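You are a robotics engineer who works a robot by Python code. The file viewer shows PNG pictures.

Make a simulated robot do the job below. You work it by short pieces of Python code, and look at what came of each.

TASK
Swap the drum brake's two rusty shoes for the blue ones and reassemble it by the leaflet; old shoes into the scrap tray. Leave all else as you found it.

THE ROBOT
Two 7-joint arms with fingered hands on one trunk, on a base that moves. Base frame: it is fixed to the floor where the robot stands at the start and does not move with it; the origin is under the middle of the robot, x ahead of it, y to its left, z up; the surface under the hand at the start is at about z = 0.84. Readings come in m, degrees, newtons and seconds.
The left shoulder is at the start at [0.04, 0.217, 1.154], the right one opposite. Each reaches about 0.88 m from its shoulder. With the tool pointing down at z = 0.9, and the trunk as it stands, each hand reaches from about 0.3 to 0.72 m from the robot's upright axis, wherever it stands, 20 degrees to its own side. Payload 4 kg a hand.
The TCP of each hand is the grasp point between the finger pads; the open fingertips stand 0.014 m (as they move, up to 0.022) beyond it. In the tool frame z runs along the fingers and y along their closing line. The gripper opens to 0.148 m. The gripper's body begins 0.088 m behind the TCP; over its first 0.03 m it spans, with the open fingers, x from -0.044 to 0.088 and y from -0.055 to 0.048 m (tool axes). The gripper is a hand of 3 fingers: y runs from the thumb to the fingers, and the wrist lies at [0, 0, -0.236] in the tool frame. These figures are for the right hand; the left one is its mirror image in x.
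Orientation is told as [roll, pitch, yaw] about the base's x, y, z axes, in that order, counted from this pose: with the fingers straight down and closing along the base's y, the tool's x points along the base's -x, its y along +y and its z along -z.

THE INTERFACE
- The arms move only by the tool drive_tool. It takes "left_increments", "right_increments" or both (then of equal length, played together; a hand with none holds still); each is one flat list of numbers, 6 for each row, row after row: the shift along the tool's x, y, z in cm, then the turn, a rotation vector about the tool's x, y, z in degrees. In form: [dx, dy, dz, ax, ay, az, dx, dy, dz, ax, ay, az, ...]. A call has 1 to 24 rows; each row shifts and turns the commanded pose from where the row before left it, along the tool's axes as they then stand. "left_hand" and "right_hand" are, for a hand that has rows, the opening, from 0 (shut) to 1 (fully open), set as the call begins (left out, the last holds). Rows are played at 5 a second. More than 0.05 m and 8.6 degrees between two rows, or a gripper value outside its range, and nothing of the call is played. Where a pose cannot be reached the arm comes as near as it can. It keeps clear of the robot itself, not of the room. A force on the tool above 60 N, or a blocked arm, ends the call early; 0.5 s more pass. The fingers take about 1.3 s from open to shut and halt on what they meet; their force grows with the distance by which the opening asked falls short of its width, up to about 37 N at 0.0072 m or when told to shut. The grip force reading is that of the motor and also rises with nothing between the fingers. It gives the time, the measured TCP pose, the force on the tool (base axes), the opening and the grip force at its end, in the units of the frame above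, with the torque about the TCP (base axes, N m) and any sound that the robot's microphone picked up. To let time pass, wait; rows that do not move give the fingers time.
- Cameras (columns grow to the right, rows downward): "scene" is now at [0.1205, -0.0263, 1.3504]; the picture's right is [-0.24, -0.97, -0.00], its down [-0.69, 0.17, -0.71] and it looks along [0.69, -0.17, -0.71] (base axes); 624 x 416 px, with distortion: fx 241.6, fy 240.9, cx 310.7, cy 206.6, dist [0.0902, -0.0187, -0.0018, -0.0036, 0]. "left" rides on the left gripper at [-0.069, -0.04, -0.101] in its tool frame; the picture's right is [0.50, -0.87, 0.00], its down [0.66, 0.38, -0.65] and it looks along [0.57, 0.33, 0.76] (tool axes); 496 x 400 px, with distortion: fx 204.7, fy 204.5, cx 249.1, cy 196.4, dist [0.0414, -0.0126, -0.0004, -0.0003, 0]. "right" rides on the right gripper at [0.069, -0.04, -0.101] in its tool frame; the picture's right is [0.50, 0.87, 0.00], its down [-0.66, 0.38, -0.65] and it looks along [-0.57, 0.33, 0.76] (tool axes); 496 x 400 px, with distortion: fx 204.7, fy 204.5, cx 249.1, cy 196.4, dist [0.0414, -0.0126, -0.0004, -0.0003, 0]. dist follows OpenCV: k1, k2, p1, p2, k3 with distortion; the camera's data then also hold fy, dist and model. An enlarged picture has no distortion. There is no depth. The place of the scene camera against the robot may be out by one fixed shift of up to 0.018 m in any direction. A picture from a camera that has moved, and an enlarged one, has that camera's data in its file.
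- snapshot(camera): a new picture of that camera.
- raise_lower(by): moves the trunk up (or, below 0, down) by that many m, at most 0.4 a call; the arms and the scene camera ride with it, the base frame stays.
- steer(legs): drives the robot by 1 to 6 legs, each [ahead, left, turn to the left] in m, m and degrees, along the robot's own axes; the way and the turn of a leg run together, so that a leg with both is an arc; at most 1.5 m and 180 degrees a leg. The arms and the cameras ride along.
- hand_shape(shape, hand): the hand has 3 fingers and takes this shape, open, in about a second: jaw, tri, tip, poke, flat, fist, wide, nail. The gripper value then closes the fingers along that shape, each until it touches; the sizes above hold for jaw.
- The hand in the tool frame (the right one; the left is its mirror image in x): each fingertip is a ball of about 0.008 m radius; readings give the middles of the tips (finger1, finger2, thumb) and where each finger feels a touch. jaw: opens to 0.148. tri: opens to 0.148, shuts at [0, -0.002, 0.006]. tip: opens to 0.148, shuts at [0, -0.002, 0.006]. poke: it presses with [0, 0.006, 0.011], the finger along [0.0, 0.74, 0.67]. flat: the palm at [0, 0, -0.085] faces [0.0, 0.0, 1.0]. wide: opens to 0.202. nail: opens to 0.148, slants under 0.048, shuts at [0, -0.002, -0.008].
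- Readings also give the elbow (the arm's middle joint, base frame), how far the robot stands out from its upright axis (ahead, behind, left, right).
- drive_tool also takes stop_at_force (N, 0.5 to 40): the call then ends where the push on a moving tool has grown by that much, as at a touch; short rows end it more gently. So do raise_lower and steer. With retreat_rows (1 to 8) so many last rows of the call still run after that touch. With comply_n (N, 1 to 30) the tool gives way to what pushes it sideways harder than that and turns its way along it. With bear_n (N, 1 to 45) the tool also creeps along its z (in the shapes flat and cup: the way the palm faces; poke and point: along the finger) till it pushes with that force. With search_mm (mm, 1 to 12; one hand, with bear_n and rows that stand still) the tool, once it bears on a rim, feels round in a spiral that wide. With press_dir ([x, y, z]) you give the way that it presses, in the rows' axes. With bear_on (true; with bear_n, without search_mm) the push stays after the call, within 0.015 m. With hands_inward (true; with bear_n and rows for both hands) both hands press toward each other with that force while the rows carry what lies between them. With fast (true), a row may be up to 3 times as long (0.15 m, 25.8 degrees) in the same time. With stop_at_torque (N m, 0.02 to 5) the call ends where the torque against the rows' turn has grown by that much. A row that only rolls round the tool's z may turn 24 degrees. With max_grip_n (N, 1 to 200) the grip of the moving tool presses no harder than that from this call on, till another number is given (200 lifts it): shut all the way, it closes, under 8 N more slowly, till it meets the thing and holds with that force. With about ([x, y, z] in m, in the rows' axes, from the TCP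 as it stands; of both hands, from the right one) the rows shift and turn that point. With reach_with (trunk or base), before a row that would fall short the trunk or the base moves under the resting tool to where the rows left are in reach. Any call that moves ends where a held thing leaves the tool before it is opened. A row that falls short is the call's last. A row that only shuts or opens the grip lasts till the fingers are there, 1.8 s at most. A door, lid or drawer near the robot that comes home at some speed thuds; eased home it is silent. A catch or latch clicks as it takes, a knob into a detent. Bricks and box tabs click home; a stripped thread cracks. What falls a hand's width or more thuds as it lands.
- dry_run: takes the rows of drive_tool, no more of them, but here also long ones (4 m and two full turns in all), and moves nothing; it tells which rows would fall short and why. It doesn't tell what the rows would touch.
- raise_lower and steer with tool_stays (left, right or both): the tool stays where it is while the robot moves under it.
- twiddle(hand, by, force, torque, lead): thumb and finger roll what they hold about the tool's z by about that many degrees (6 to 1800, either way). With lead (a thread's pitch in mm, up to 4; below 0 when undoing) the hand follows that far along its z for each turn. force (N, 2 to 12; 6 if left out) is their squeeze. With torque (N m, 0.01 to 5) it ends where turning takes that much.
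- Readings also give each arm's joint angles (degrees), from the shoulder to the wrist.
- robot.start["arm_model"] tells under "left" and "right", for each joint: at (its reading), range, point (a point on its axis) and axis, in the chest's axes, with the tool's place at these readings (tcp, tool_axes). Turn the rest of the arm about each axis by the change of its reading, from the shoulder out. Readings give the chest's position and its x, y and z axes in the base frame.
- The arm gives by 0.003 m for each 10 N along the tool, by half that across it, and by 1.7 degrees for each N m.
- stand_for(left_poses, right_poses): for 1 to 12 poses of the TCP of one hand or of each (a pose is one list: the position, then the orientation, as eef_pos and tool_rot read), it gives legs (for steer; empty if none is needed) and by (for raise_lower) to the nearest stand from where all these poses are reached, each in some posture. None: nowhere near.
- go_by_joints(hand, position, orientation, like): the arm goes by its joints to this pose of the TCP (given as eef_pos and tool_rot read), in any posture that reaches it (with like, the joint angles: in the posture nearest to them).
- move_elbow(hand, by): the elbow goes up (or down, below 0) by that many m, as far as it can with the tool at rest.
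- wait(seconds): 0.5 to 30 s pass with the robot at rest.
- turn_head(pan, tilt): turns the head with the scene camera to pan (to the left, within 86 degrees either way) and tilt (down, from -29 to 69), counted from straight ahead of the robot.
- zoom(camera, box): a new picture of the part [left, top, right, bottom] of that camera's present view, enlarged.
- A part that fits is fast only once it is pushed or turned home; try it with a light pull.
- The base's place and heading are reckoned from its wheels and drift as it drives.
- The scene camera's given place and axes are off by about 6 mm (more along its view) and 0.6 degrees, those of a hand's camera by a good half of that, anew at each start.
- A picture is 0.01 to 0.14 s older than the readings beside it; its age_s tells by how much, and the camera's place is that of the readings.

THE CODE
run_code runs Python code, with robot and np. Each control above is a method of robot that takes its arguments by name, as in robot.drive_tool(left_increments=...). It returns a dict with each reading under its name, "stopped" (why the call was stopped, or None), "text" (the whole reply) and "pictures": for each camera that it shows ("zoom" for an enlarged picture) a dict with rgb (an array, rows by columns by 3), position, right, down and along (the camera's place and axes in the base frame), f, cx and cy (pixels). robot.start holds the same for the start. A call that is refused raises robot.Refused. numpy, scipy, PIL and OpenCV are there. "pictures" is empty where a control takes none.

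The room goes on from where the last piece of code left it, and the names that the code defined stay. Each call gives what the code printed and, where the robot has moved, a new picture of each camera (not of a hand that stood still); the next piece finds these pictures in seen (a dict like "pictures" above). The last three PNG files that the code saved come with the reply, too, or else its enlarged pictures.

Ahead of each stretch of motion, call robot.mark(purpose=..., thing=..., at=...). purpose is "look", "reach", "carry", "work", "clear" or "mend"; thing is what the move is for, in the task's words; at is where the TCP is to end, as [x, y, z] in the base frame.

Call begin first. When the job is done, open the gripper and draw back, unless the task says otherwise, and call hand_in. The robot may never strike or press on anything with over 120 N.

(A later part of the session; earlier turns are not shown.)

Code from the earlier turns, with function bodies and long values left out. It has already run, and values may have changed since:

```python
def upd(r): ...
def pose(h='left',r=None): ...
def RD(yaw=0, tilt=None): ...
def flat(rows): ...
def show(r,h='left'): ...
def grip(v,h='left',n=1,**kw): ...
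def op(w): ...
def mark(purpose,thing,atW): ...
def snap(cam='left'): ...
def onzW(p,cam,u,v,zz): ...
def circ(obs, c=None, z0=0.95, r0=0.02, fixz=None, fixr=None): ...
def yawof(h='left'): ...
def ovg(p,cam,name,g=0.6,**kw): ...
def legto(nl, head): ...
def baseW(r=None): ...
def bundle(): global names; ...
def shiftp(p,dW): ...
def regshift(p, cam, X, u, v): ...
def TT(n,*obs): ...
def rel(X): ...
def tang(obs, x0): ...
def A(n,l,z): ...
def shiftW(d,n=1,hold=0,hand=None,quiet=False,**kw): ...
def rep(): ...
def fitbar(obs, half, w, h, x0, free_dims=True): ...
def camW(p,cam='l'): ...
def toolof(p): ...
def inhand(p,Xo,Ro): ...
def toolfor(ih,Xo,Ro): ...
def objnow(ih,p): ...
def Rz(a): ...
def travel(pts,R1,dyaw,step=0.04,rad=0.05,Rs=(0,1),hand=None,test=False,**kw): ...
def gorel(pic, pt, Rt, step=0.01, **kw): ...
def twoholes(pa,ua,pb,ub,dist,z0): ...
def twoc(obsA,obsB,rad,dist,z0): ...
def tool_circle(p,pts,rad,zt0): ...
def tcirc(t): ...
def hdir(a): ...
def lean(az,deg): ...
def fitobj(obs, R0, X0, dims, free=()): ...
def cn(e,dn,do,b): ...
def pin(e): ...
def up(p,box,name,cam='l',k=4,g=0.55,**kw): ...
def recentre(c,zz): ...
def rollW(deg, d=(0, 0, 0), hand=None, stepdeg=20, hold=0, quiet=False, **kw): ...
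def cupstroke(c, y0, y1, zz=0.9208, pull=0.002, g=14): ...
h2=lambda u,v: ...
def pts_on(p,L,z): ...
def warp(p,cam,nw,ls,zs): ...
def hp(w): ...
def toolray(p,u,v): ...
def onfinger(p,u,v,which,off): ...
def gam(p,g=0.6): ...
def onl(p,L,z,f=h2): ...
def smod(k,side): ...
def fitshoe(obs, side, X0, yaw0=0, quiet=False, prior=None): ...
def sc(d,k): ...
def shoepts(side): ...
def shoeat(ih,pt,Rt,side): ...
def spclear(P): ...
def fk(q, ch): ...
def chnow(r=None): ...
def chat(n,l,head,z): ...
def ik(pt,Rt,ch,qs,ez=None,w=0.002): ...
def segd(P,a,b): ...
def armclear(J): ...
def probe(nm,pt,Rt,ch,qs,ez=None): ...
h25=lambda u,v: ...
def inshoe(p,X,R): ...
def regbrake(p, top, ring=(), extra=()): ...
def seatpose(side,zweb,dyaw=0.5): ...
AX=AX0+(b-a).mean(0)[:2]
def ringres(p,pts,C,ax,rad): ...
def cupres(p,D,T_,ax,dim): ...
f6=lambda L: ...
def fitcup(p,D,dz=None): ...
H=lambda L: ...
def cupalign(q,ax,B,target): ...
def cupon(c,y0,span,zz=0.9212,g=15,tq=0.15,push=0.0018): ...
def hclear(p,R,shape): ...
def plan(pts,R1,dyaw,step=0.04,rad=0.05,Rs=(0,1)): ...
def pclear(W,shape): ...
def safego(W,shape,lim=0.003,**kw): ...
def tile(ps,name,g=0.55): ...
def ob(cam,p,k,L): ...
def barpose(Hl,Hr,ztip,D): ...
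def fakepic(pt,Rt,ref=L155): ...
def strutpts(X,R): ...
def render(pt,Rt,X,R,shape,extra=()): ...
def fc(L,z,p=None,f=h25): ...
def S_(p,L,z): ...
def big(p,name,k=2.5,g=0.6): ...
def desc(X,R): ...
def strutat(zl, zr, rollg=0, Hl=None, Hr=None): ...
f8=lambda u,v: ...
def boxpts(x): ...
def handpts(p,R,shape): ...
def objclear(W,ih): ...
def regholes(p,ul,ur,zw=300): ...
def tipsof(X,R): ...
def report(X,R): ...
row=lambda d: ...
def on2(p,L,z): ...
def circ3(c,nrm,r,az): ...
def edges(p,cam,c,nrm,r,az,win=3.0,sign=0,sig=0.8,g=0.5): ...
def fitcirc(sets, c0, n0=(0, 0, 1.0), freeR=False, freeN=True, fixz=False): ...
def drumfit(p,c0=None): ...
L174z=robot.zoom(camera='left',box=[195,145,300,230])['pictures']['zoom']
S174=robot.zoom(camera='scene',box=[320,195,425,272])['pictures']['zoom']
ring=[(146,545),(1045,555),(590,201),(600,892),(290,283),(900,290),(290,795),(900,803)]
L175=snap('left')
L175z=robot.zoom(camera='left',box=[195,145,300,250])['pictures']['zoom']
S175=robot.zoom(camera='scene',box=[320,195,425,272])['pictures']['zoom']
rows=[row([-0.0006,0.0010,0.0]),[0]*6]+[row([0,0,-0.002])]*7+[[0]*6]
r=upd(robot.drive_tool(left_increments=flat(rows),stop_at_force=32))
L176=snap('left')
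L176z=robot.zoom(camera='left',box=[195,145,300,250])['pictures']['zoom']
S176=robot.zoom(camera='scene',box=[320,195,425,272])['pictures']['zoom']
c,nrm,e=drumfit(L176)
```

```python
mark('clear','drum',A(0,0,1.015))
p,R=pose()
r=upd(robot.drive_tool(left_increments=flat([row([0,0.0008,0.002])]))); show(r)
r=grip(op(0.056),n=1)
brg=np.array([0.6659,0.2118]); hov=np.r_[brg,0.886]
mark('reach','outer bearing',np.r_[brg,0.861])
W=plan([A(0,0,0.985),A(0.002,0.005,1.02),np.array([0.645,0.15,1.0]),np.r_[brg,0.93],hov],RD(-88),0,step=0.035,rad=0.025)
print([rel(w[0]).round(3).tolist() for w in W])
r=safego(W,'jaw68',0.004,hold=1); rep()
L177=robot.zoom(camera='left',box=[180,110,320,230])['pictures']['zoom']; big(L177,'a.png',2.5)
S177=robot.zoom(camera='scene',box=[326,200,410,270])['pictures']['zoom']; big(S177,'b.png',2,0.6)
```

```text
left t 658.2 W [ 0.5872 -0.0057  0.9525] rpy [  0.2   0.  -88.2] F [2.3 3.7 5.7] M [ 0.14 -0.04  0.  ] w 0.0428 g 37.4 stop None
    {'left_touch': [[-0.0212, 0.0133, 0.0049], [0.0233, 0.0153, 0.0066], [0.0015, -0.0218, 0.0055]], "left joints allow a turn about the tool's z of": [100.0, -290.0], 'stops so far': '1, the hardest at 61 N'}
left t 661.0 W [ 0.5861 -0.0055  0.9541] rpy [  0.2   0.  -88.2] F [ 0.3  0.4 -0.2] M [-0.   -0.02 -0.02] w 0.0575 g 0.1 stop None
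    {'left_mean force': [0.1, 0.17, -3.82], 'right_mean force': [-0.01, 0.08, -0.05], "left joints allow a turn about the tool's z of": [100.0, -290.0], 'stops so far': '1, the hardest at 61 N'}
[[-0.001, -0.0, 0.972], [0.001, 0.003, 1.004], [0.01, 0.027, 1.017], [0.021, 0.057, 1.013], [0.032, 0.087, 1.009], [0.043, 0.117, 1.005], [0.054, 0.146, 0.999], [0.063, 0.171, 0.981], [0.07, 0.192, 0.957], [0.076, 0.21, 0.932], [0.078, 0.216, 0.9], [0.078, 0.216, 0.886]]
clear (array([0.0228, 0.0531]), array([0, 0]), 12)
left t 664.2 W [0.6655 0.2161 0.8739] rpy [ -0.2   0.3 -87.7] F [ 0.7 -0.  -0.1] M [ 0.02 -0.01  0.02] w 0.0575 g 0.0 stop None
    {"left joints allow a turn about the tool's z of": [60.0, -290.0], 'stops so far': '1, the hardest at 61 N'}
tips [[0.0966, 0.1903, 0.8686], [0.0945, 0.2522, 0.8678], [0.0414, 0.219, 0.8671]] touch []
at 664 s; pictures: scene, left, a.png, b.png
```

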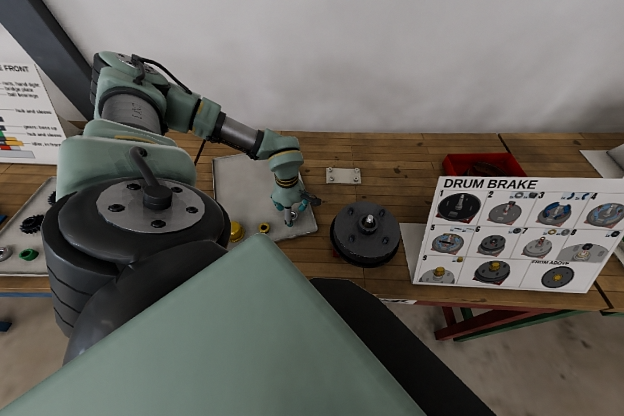

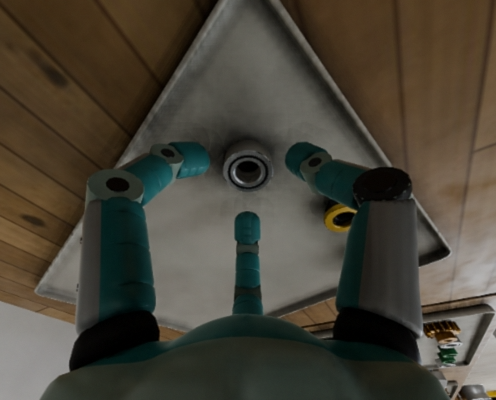

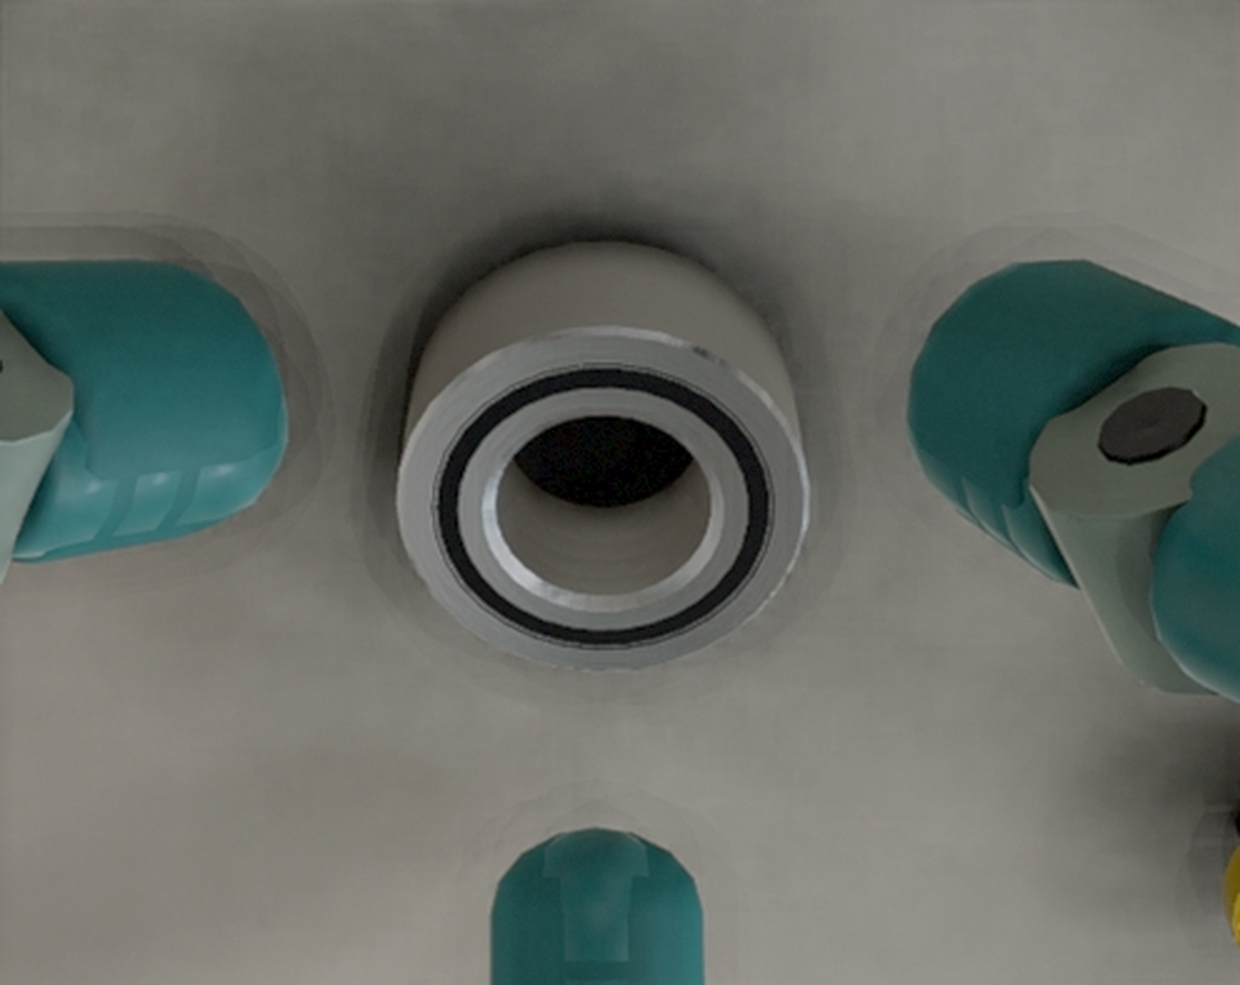

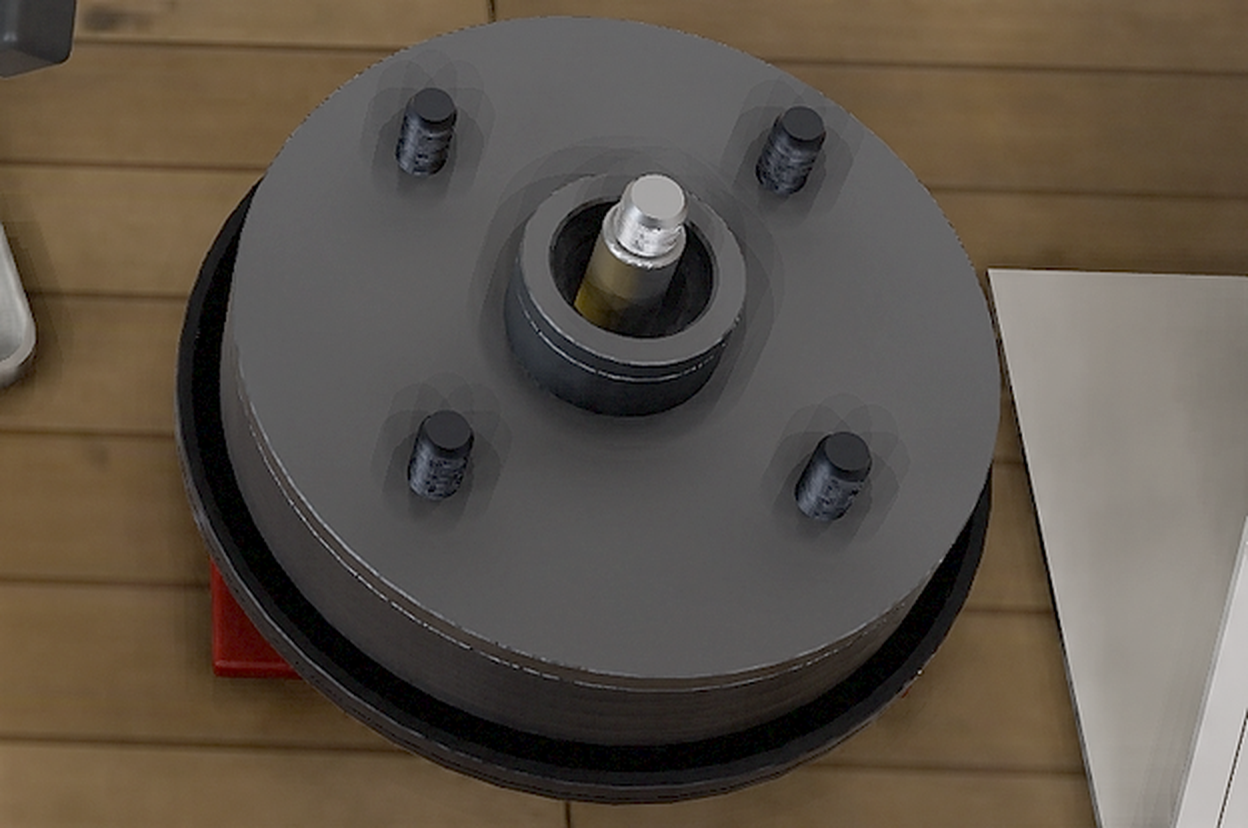

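```python
top=[(397,495),(811,500),(603,326),(603,670),(458,375),(750,378),(460,620),(748,622)]
p0,R0=toolof(L177); print(p0)
for z in (0.8565,0.8575,0.8585): c=fc(top,z,L177); print(z,c,(c['c']-p0[:2])*1000)
print('bottom',fc([(603,240),(500,268),(710,270),(425,350),(783,355)],0.8435,L177))
print('bore',fc([(497,510),(711,510),(603,596),(530,570),(678,570)],0.8565,L177))
qs_=shiftp(S177,regshift(S177,'s',A(0,0,0.9865),*h2(657,198)))
print('hub top',circ([('s',qs_,[h2(*uv) for uv in [(520,268),(745,275),(632,364),(552,335),(712,340),(560,195),(715,205)]])],c=AX),circ([('s',qs_,[h2(*uv) for uv in [(520,268),(745,275),(632,364),(552,335),(712,340),(560,195),(715,205)]])],fixz=0.958))
print('drum',circ([('s',qs_,[h2(*uv) for uv in [(236,260),(300,115),(560,16),(800,80),(950,215),(1000,380),(940,565),(660,678),(400,595),(270,440)]])],c=AX))
```

```text
[0.6668 0.2142 0.8739]
0.8565 {'z': 0.8565, 'r': np.float64(0.0179), 'c': array([0.6654, 0.2131]), 'rms': np.float64(0.1)} [-1.4261 -1.1849]
0.8575 {'z': 0.8575, 'r': np.float64(0.0178), 'c': array([0.6651, 0.2125]), 'rms': np.float64(0.1)} [-1.7397 -1.776 ]
0.8585 {'z': 0.8585, 'r': np.float64(0.0176), 'c': array([0.6648, 0.2119]), 'rms': np.float64(0.1)} [-2.0533 -2.3672]
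bottom {'z': 0.8435, 'r': np.float64(0.0175), 'c': array([0.6647, 0.2116]), 'rms': np.float64(0.04)}
bore {'z': 0.8565, 'r': np.float64(0.0093), 'c': array([0.6653, 0.2129]), 'rms': np.float64(0.04)}
hub top {'z': np.float64(0.9582), 'r': np.float64(0.0251), 'c': array([ 0.5882, -0.0041]), 'rms': np.float64(1.07)} {'z': 0.958, 'r': np.float64(0.0251), 'c': array([ 0.5882, -0.0042]), 'rms': np.float64(1.07)}
drum {'z': np.float64(0.9348), 'r': np.float64(0.0874), 'c': array([ 0.5882, -0.0041]), 'rms': np.float64(0.69)}
at 664 s; pictures: none, as the robot has not moved
```

```python
p,R=pose()
r=upd(robot.drive_tool(left_increments=flat([row([-0.0017,-0.0018,-0.005]),row([0,0,-0.004]),row([0,0,-0.0035]),[0]*6]),left_hand=op(0.046),stop_at_force=3)); show(r); rep()
if not r['stopped']:
    r=grip(0.0,n=2,max_grip_n=4); rep()
    r=grip(0.0,n=2,max_grip_n=15); rep()
    mark('carry','outer bearing',A(0,0,0.972))
    r=shiftW([0,0,0.02],n=2,hold=1); rep()
    L178=robot.zoom(camera='left',box=[190,125,310,225])['pictures']['zoom']; big(L178,'a.png',2.5)
    S178=robot.zoom(camera='scene',box=[265,190,325,230])['pictures']['zoom']; big(S178,'b.png',2,0.6)
```

```text
left t 665.4 W [0.6641 0.2111 0.8627] rpy [ -0.2   0.3 -87.7] F [0.5 0.1 0.1] M [ 0.01 -0.01  0.03] w 0.0455 g 0.1 stop None
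    {"left joints allow a turn about the tool's z of": [70.0, -290.0], 'stops so far': '1, the hardest at 61 N'}
tips [[0.0923, 0.1883, 0.8561], [0.091, 0.2431, 0.8566], [0.0457, 0.2144, 0.8571]] touch []
left t 666.7 W [0.6641 0.2111 0.8625] rpy [ -0.2   0.3 -87.7] F [-0.6  0.3 -0.6] M [0.01 0.   0.02] w 0.0318 g 2.6 stop None
    {'left_mean force': [0.06, 0.09, 0.35], 'left_touch': [[-0.016, 0.0081, 0.0056], [0.0151, 0.0078, 0.0054], [-0.0002, -0.0178, 0.0059]], 'right_mean force': [0.02, -0.19, 0.22], "left joints allow a turn about the tool's z of": [70.0, -290.0], 'stops so far': '1, the hardest at 61 N'}
tips [[0.089, 0.1944, 0.8562], [0.0868, 0.2357, 0.8564], [0.0518, 0.2142, 0.8567]] touch [[0.0846, 0.1996, 0.8568], [0.0831, 0.2306, 0.8572], [0.0581, 0.2143, 0.8567]]
left t 667.2 W [0.6639 0.2112 0.8625] rpy [ -0.2   0.3 -87.7] F [ 0.1  0.2 -0.1] M [-0.02  0.01 -0.01] w 0.0317 g 10.4 stop None
    {'left_mean force': [0.26, 0.32, -0.18], 'left_touch': [[-0.0158, 0.0077, 0.0057], [0.0151, 0.008, 0.0053], [0.0002, -0.0179, 0.0054]], 'right_mean force': [0.09, -0.05, -0.37], "left joints allow a turn about the tool's z of": [70.0, -290.0], 'stops so far': '1, the hardest at 61 N'}
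tips [[0.0885, 0.1962, 0.8579], [0.0857, 0.2347, 0.8578], [0.0527, 0.2143, 0.8562]] touch [[0.0841, 0.1998, 0.8567], [0.0831, 0.2307, 0.8573], [0.0579, 0.2148, 0.8572]]
left t 668.1 W [0.6638 0.2104 0.8813] rpy [ -0.1   0.3 -87.7] F [-0.2  0.4 -1. ] M [ 0.02 -0.    0.04] w 0.0323 g 10.6 stop None
    {'left_touch': [[-0.0162, 0.0081, 0.0046], [0.0148, 0.0081, 0.0052], [0.0, -0.0177, 0.0048]], "left joints allow a turn about the tool's z of": [60.0, -290.0], 'stops so far': '1, the hardest at 61 N'}
tips [[0.0872, 0.1941, 0.8766], [0.0855, 0.2339, 0.8766], [0.0531, 0.2138, 0.8759]] touch [[0.0843, 0.1986, 0.8766], [0.0831, 0.2296, 0.8762], [0.0579, 0.2137, 0.8765]]
at 668 s; pictures: scene, left, a.png, b.png
```

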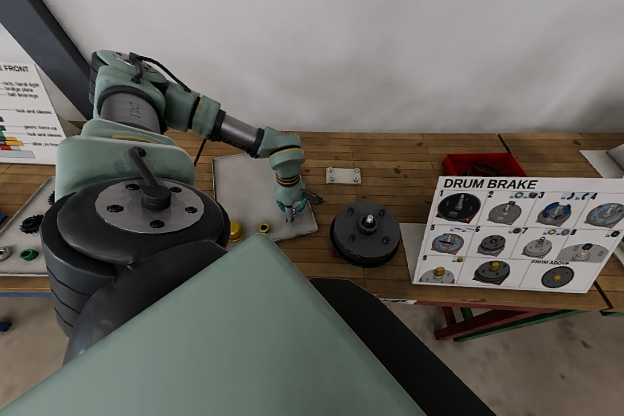

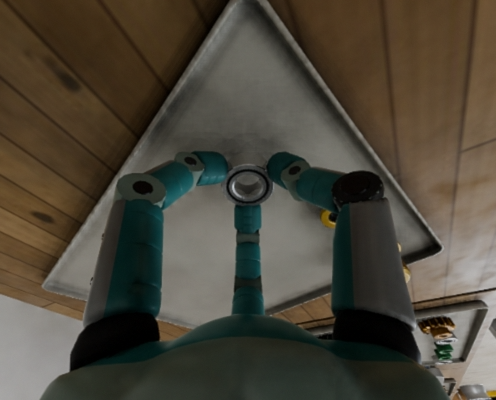

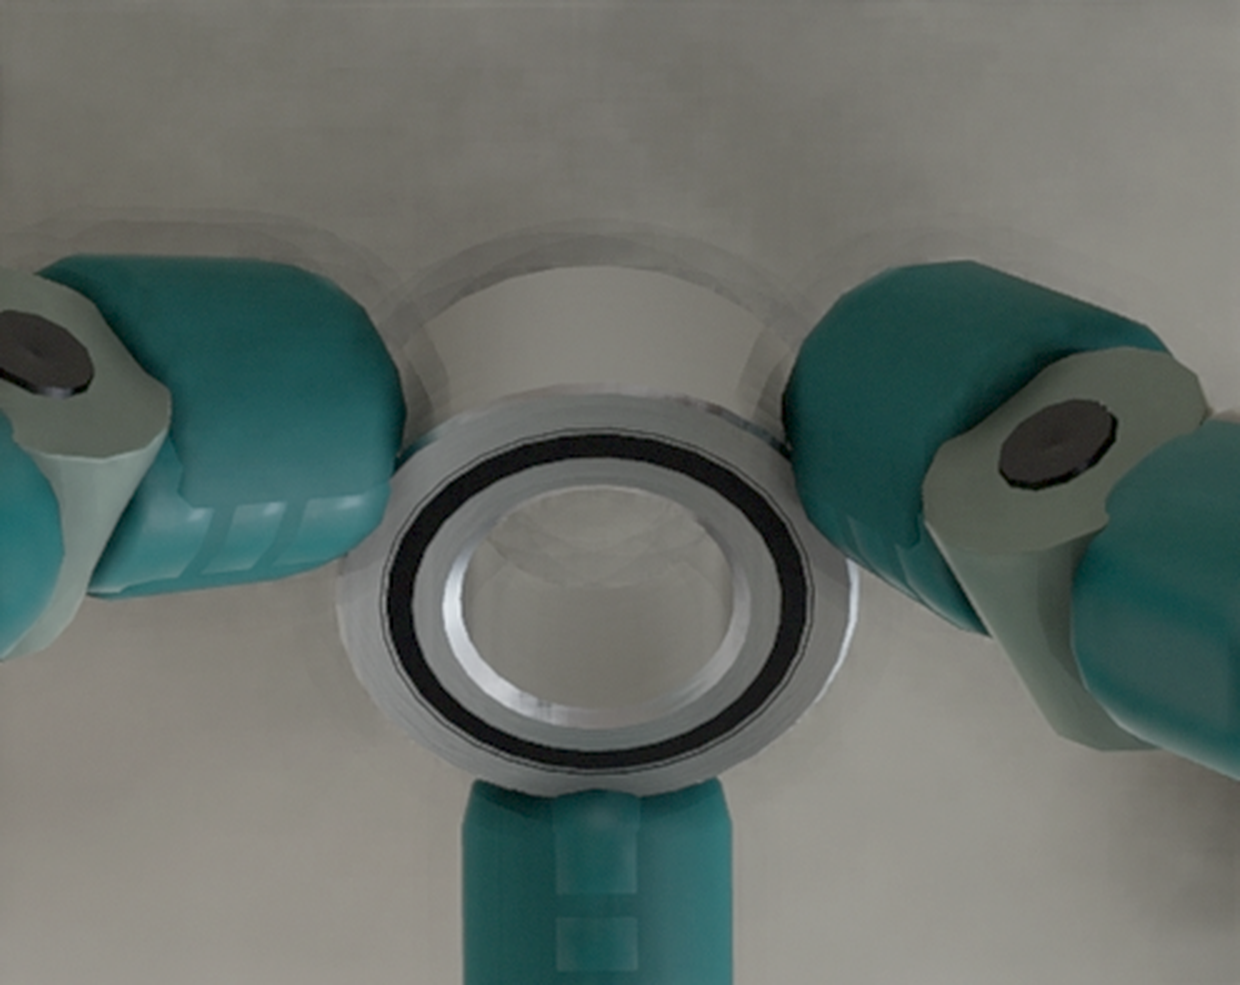

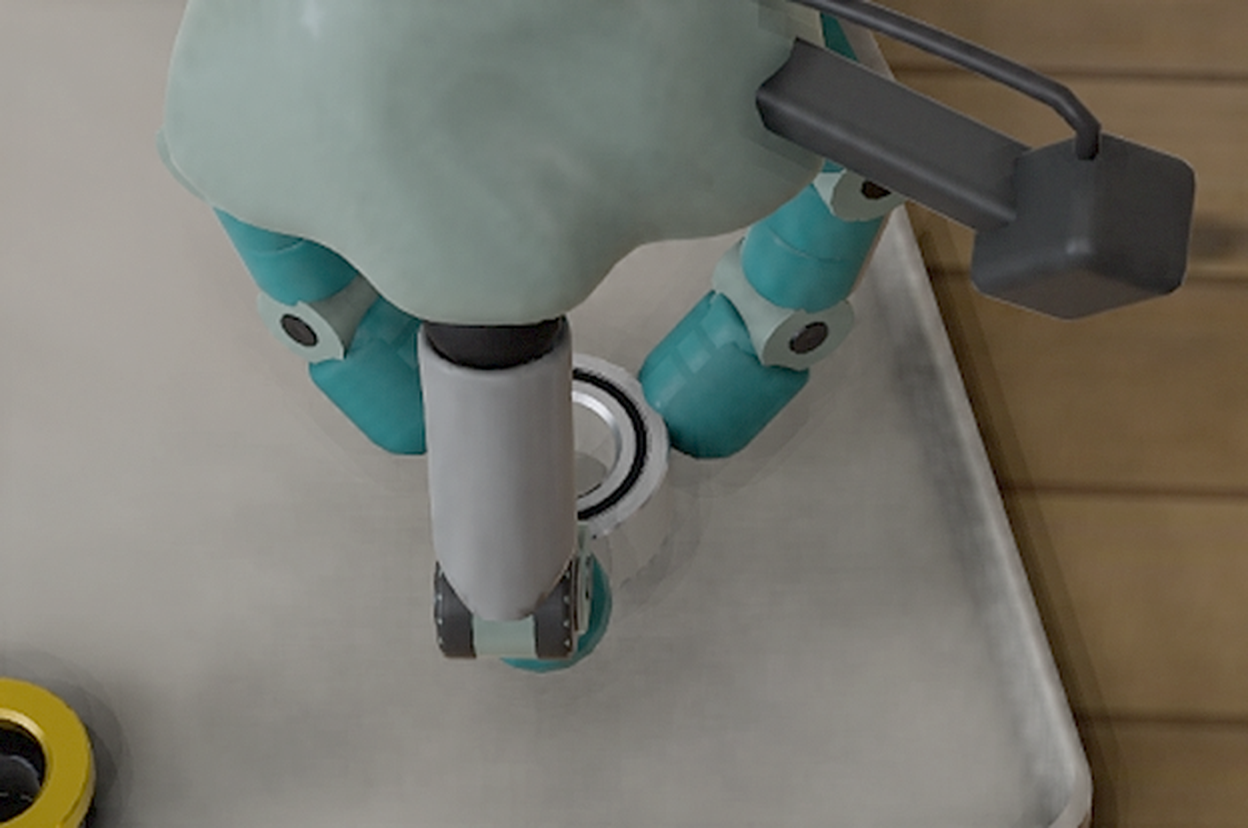

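```python
p0,R0=toolof(L178); print(p0)
ringL=[(337,600),(859,600),(598,383),(596,797),(400,730),(800,722),(470,407),(730,410)]
c=circ([('l',L178,[h25(*uv) for uv in ringL])],fixr=0.0178,z0=0.877); print(c,np.r_[c['c'],c['z']]-p0)
blk=[(388,600),(806,600),(598,433),(596,768),(450,480),(745,480),(450,722),(745,720)]
blk0=[(438,505),(769,505),(603,369),(603,646),(487,407),(720,408),(487,607),(720,607)]
c0=fc(blk0,0.858,L177); print(c0)
c=circ([('l',L178,[h25(*uv) for uv in blk])],fixr=c0['r'],z0=0.877); print(c,np.r_[c['c'],c['z']]-p0)
for zb in (0.0185,0.0195,0.0205): print(zb,fc([(598,266),(500,283),(700,283),(435,318),(765,318)],p0[2]-zb,L178),p0[:2])
```

```text
[0.6642 0.2105 0.8819]
{'z': np.float64(0.8788), 'r': 0.0178, 'c': array([0.6639, 0.2109]), 'rms': np.float64(0.09)} [-0.0003  0.0004 -0.0031]
{'z': 0.858, 'r': np.float64(0.0143), 'c': array([0.6652, 0.2126]), 'rms': np.float64(0.05)}
{'z': np.float64(0.8794), 'r': np.float64(0.0143), 'c': array([0.6639, 0.2108]), 'rms': np.float64(0.09)} [-0.0003  0.0003 -0.0025]
0.0185 {'z': np.float64(0.8634), 'r': np.float64(0.0184), 'c': array([0.6641, 0.2117]), 'rms': np.float64(0.01)} [0.6642 0.2105]
0.0195 {'z': np.float64(0.8624), 'r': np.float64(0.0185), 'c': array([0.6645, 0.2123]), 'rms': np.float64(0.01)} [0.6642 0.2105]
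0.0205 {'z': np.float64(0.8614), 'r': np.float64(0.0187), 'c': array([0.6648, 0.2129]), 'rms': np.float64(0.01)} [0.6642 0.2105]
at 668 s; pictures: none, as the robot has not moved
```

```python
p,R=pose()
top=A(0.0003,-0.0003,1.010)
W=plan([p+[-0.003,-0.01,0.06],np.array([0.625,0.10,1.022]),top+[0.003,0.008,0.012],top],RD(-88),0,step=0.03,rad=0.03)
print([rel(w[0]).round(3).tolist() for w in W])
r=safego(W,'jaw',0.004,hold=2); rep()
L179=snap('left'); L179z=robot.zoom(camera='left',box=[185,105,315,225])['pictures']['zoom']; big(L179z,'a.png',2.5)
S179=robot.zoom(camera='scene',box=[340,195,400,240])['pictures']['zoom']; big(S179,'b.png',2,0.6)
```

```text
[[0.075, 0.212, 0.896], [0.073, 0.206, 0.923], [0.069, 0.194, 0.947], [0.062, 0.174, 0.965], [0.054, 0.154, 0.982], [0.047, 0.133, 0.999], [0.039, 0.111, 1.014], [0.031, 0.086, 1.021], [0.022, 0.06, 1.022], [0.012, 0.034, 1.022], [0.004, 0.009, 1.018], [0.0, -0.0, 1.01]]
clear (array([0.0159, 0.0692]), array([11, 11]), 12)
left t 671.3 W [ 0.5874 -0.0016  1.0113] rpy [  0.    0.  -88.2] F [ 0.3 -0.7 -0.8] M [ 0.02 -0.    0.02] w 0.032 g 10.6 stop None
    {'left_mean force': [-0.21, -0.39, -0.59], 'left_touch': [[-0.0161, 0.0082, 0.0052], [0.0154, 0.008, 0.0056], [-0.0003, -0.0181, 0.0046]], 'right_mean force': [-0.09, 0.11, -0.18], "left joints allow a turn about the tool's z of": [90.0, -290.0], 'stops so far': '1, the hardest at 61 N'}
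tips [[0.0107, -0.018, 1.0067], [0.0094, 0.0217, 1.0065], [-0.0232, 0.002, 1.0059]] touch [[0.008, -0.0134, 1.0061], [0.0068, 0.0181, 1.0057], [-0.0188, 0.0015, 1.0067]]
at 671 s; pictures: scene, left, a.png, b.png
```

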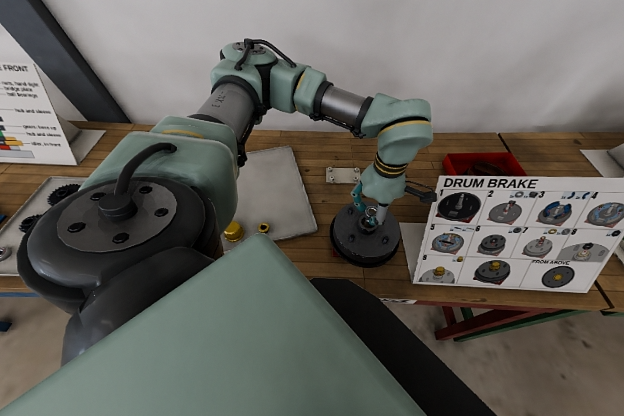

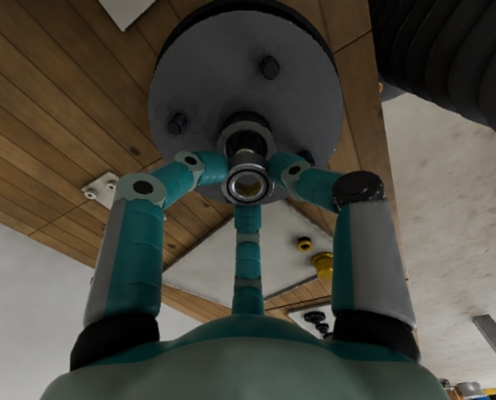

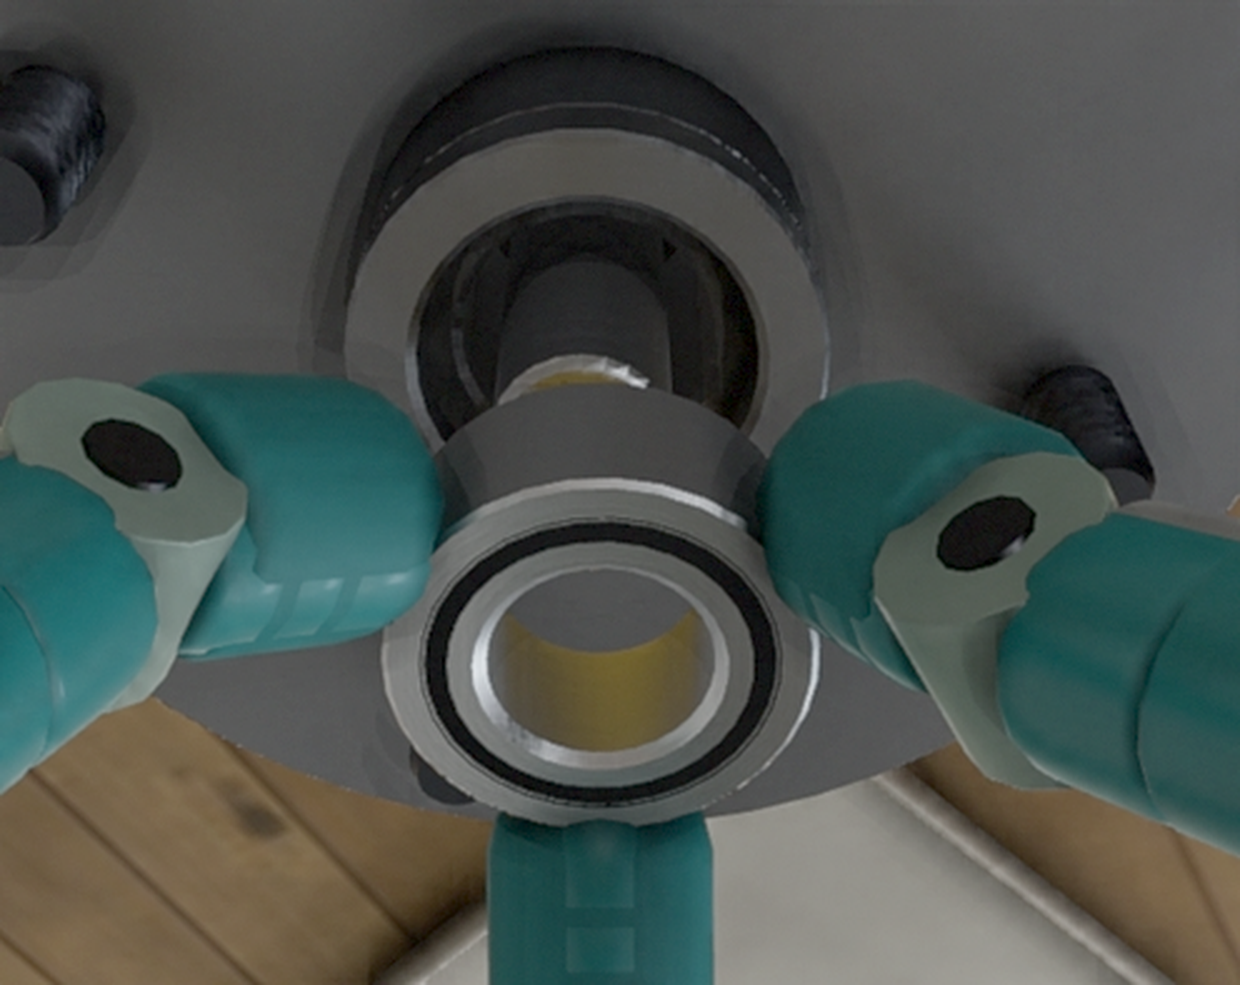

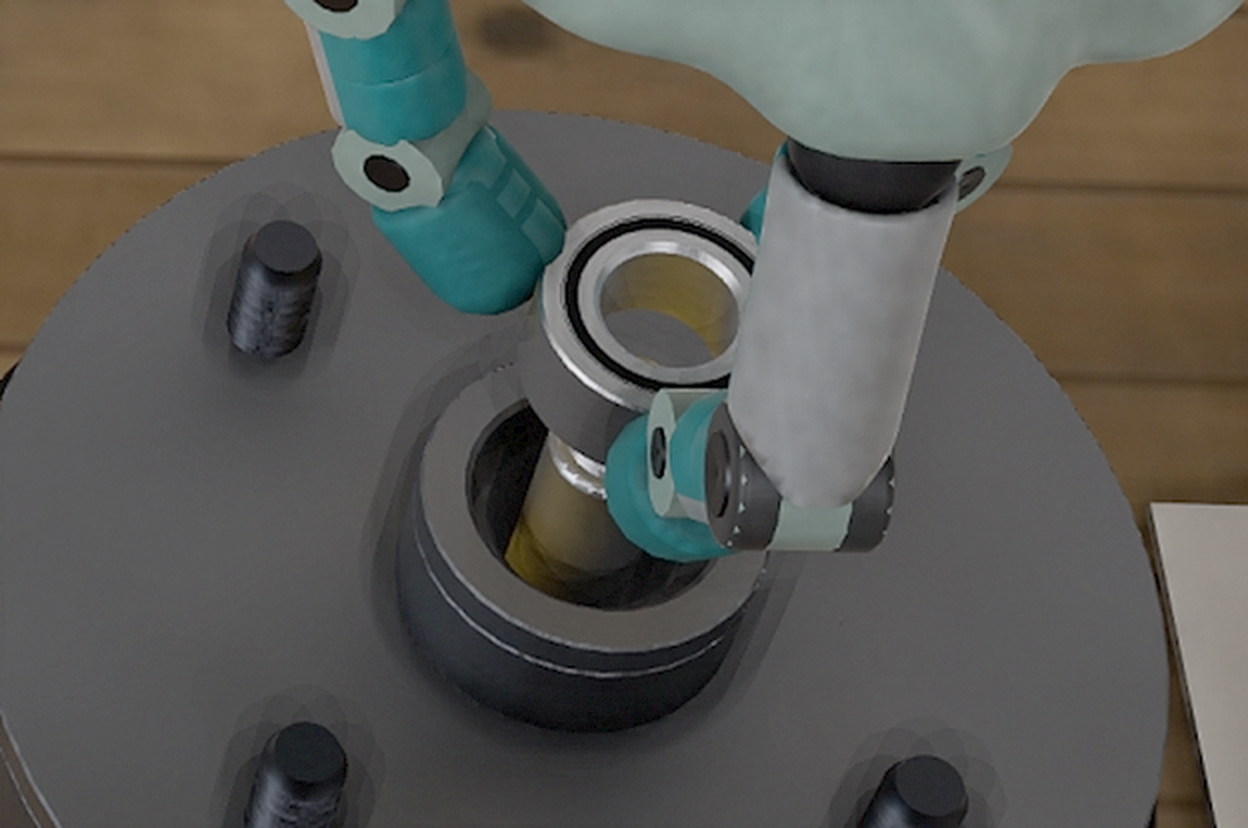

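```python
p0,R0=toolof(L179z); print(rel(p0))
hub=circ([('l',L179z,[h25(*uv) for uv in [(345,345),(829,360),(588,128),(420,190),(757,195),(365,265),(812,275)]])],fixz=0.958); print(hub)
b=circ([('l',L179z,[h25(*uv) for uv in [(426,662),(776,662),(601,522),(601,802),(478,562),(724,562),(478,763),(724,763)]])],fixr=0.0143,z0=1.008); print(b,np.r_[b['c'],b['z']]-p0)
print('hand: hub-bearing',(hub['c']-b['c'])*1000)
hs=circ([('s',S179,[h2(*uv) for uv in [(419,490),(440,570),(510,630),(610,651),(710,625),(455,397)]])],fixz=0.958,fixr=0.0245)
bs=circ([('s',S179,[h2(*uv) for uv in [(565,295),(660,215),(600,234),(725,232),(590,355),(670,395)]])],fixz=b['z'],fixr=0.0143); print(hs,bs,'scene: hub-bearing',(hs['c']-bs['c'])*1000)
```

```text
[-0.0011  0.0008  1.0109]
{'z': 0.958, 'r': np.float64(0.0249), 'c': array([ 0.5877, -0.0045]), 'rms': np.float64(0.1)}
{'z': np.float64(1.0082), 'r': 0.0143, 'c': array([ 0.5867, -0.003 ]), 'rms': np.float64(0.05)} [-0.0003  0.0003 -0.0027]
hand: hub-bearing [ 0.9547 -1.4663]
{'z': 0.958, 'r': 0.0245, 'c': array([ 0.5861, -0.0025]), 'rms': np.float64(0.37)} {'z': np.float64(1.0082), 'r': 0.0143, 'c': array([ 0.5865, -0.0045]), 'rms': np.float64(0.3)} scene: hub-bearing [-0.4784  2.0227]
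at 671 s; pictures: none, as the robot has not moved
```

```python
p,R=pose()
r=upd(robot.drive_tool(left_increments=flat([row([0.0014,-0.0006,-0.003])]+[row([0,0,-0.004])]*3+[[0]*6]),stop_at_force=2)); show(r)
L180z=robot.zoom(camera='left',box=[205,135,295,215])['pictures']['zoom']; big(L180z,'a.png',2.5)
S180=robot.zoom(camera='scene',box=[350,203,390,233])['pictures']['zoom']; big(S180,'b.png',2,0.6)
```

```text
left t 672.7 W [ 0.5886 -0.0053  0.9954] rpy [  0.   -0.1 -88.2] F [ 0.2 -0.5 -0.4] M [0.01 0.04 0.01] w 0.032 g 10.7 stop None
    {'left_touch': [[-0.0163, 0.0078, 0.0046], [0.0154, 0.0088, 0.005], [0.0003, -0.0177, 0.0052]], "left joints allow a turn about the tool's z of": [90.0, -290.0], 'stops so far': '1, the hardest at 61 N'}
at 673 s; pictures: scene, left, a.png, b.png
```

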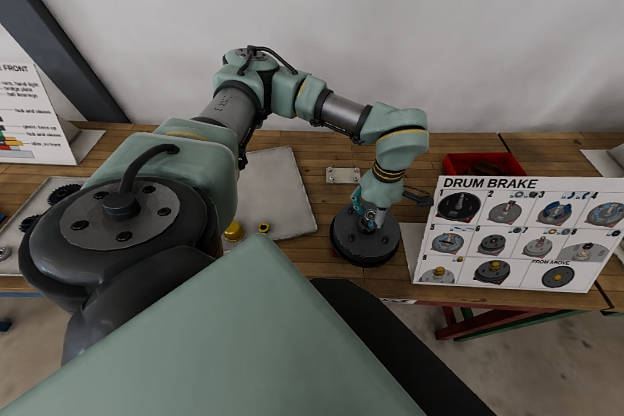

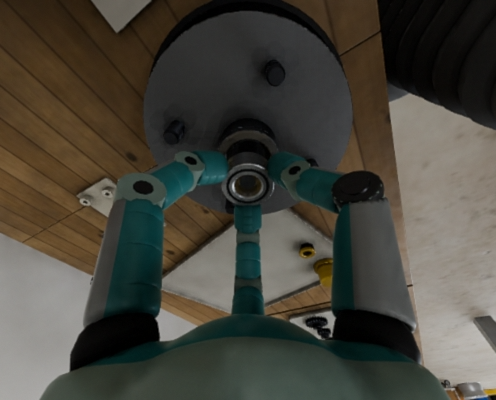

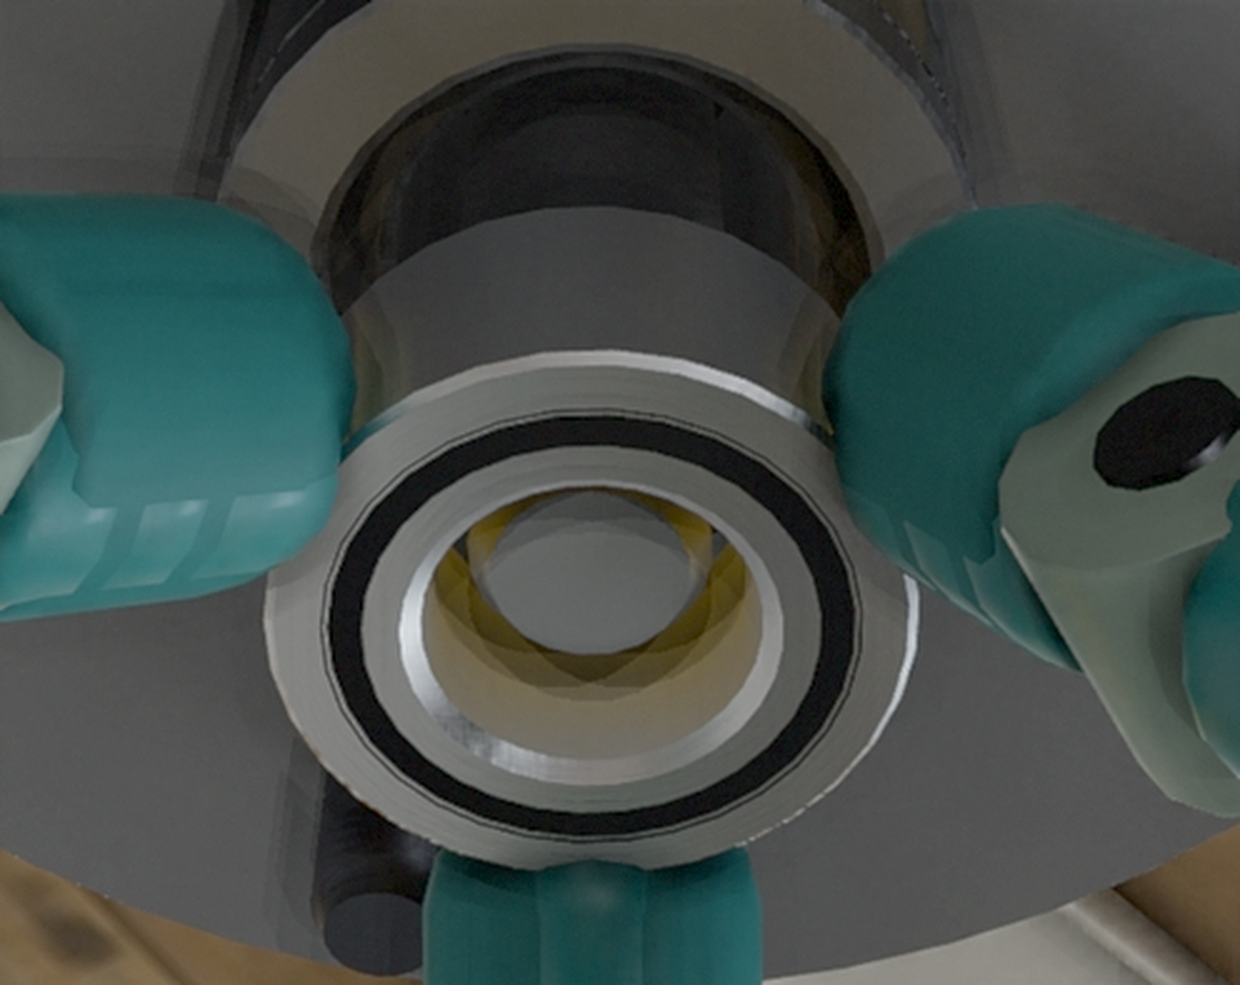

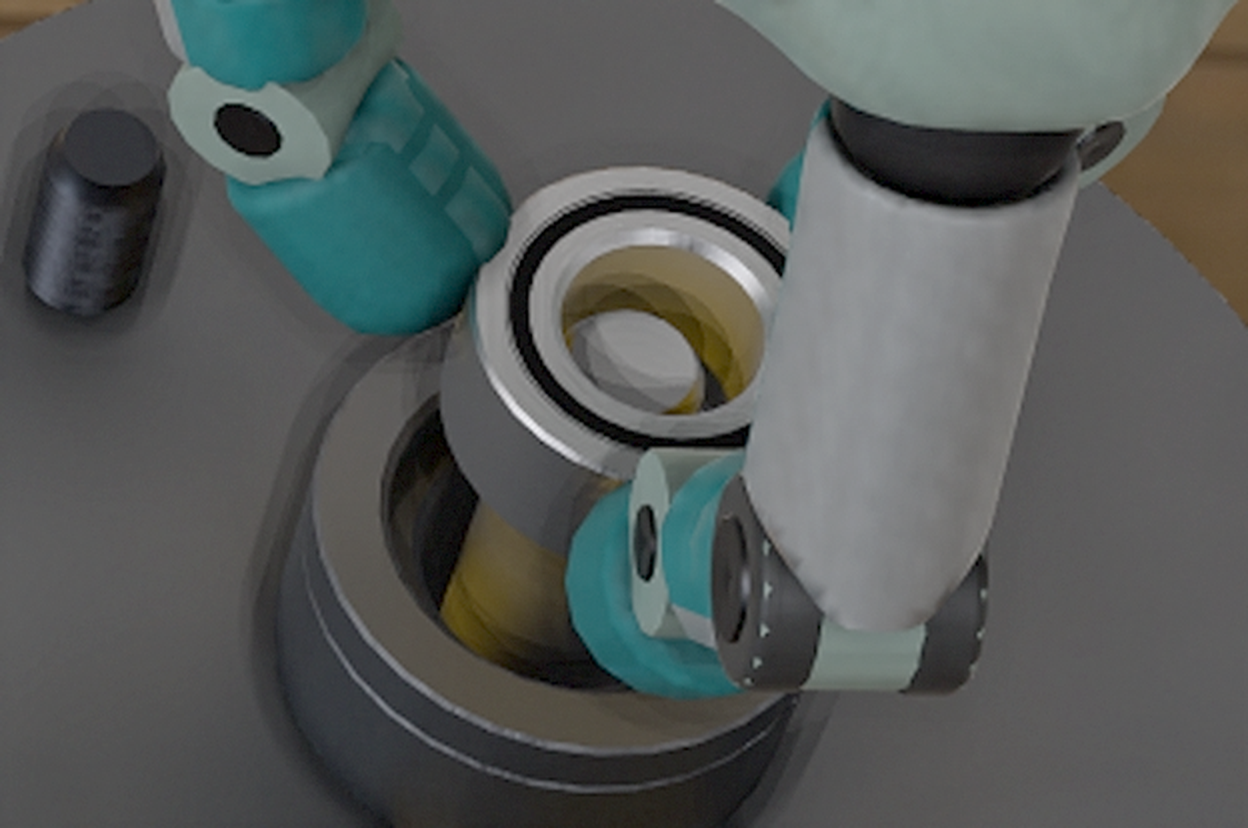

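```python
def ringoff(pl,ringpts,r,tipL,ps,ringS,tipS):
    b=circ([('l',pl,[h25(*uv) for uv in ringpts])],fixr=r,z0=toolof(pl)[0][2]); print(b)
    for dz in (-0.001,0,0.001):
        zt=0.9865+dz
        t=onzW(pl,'l',*h25(*tipL),zt); out=[((t[:2]-b['c'])*1000).round(1)]
        if ps is not None:
            bs=circ([('s',ps,[h2(*uv) for uv in ringS])],fixz=b['z'],fixr=r); ts=onzW(ps,'s',*h2(*tipS),zt); out+=[((ts[:2]-bs['c'])*1000).round(1),bs['rms']]
        print('dz',dz,'spindle-ring hand/scene',out)
ringoff(L180z,[(329,625),(855,625),(592,417),(592,834),(405,480),(780,480),(405,772),(780,772)],0.0143,(591,574),S180,[(509,305),(650,195),(550,228),(745,218),(545,390),(640,446),(720,447)],(637,360))
```

```text
{'z': np.float64(0.9914), 'r': 0.0143, 'c': array([ 0.5882, -0.0033]), 'rms': np.float64(0.02)}
dz -0.001 spindle-ring hand/scene [array([ 0. , -0.1]), array([-0.5,  1.7]), np.float64(0.25)]
dz 0 spindle-ring hand/scene [array([-0.3, -0.8]), array([-1.1,  2. ]), np.float64(0.25)]
dz 0.001 spindle-ring hand/scene [array([-0.7, -1.4]), array([-1.8,  2.2]), np.float64(0.25)]
at 673 s; pictures: none, as the robot has not moved
```

```python
p,R=pose()
r=upd(robot.drive_tool(left_increments=flat([row([0.0004,0.0008,-0.0005])]+[row([0,0,-0.003])]*9+[[0]*6]),stop_at_force=4)); show(r); rep()
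L181z=robot.zoom(camera='left',box=[195,140,305,240])['pictures']['zoom']; big(L181z,'a.png',2.5)
S181=robot.zoom(camera='scene',box=[348,205,390,237])['pictures']['zoom']; big(S181,'b.png',2,0.6)
```

```text
left t 675.2 W [ 0.5893 -0.0036  0.9741] rpy [ -0.1  -0.1 -88.2] F [-0.5  1.3  2.6] M [-0.02 -0.02  0.02] w 0.0323 g 13.0 stop stopped in row 10 (left hand): the force on the tool changed by as much as was asked; the commanded pose now lies on the row's line, as far along as the tool got
    {'left_touch': [[-0.0146, 0.0082, 0.0051], [0.0158, 0.0082, 0.0048], [-0.0007, -0.0177, 0.0055]], "left joints allow a turn about the tool's z of": [90.0, -290.0], 'stops so far': '1, the hardest at 61 N', 'stopped in row 10 (left hand)': "the force on the tool changed by as much as was asked; the commanded pose now lies on the row's line, as far along as the tool got"}
tips [[0.012, -0.0191, 0.9687], [0.0112, 0.0198, 0.9692], [-0.0213, 0.0001, 0.9687]] touch [[0.0098, -0.0138, 0.969], [0.0088, 0.0165, 0.9693], [-0.0165, -0.0008, 0.9686]]
at 675 s; pictures: scene, left, a.png, b.png
```

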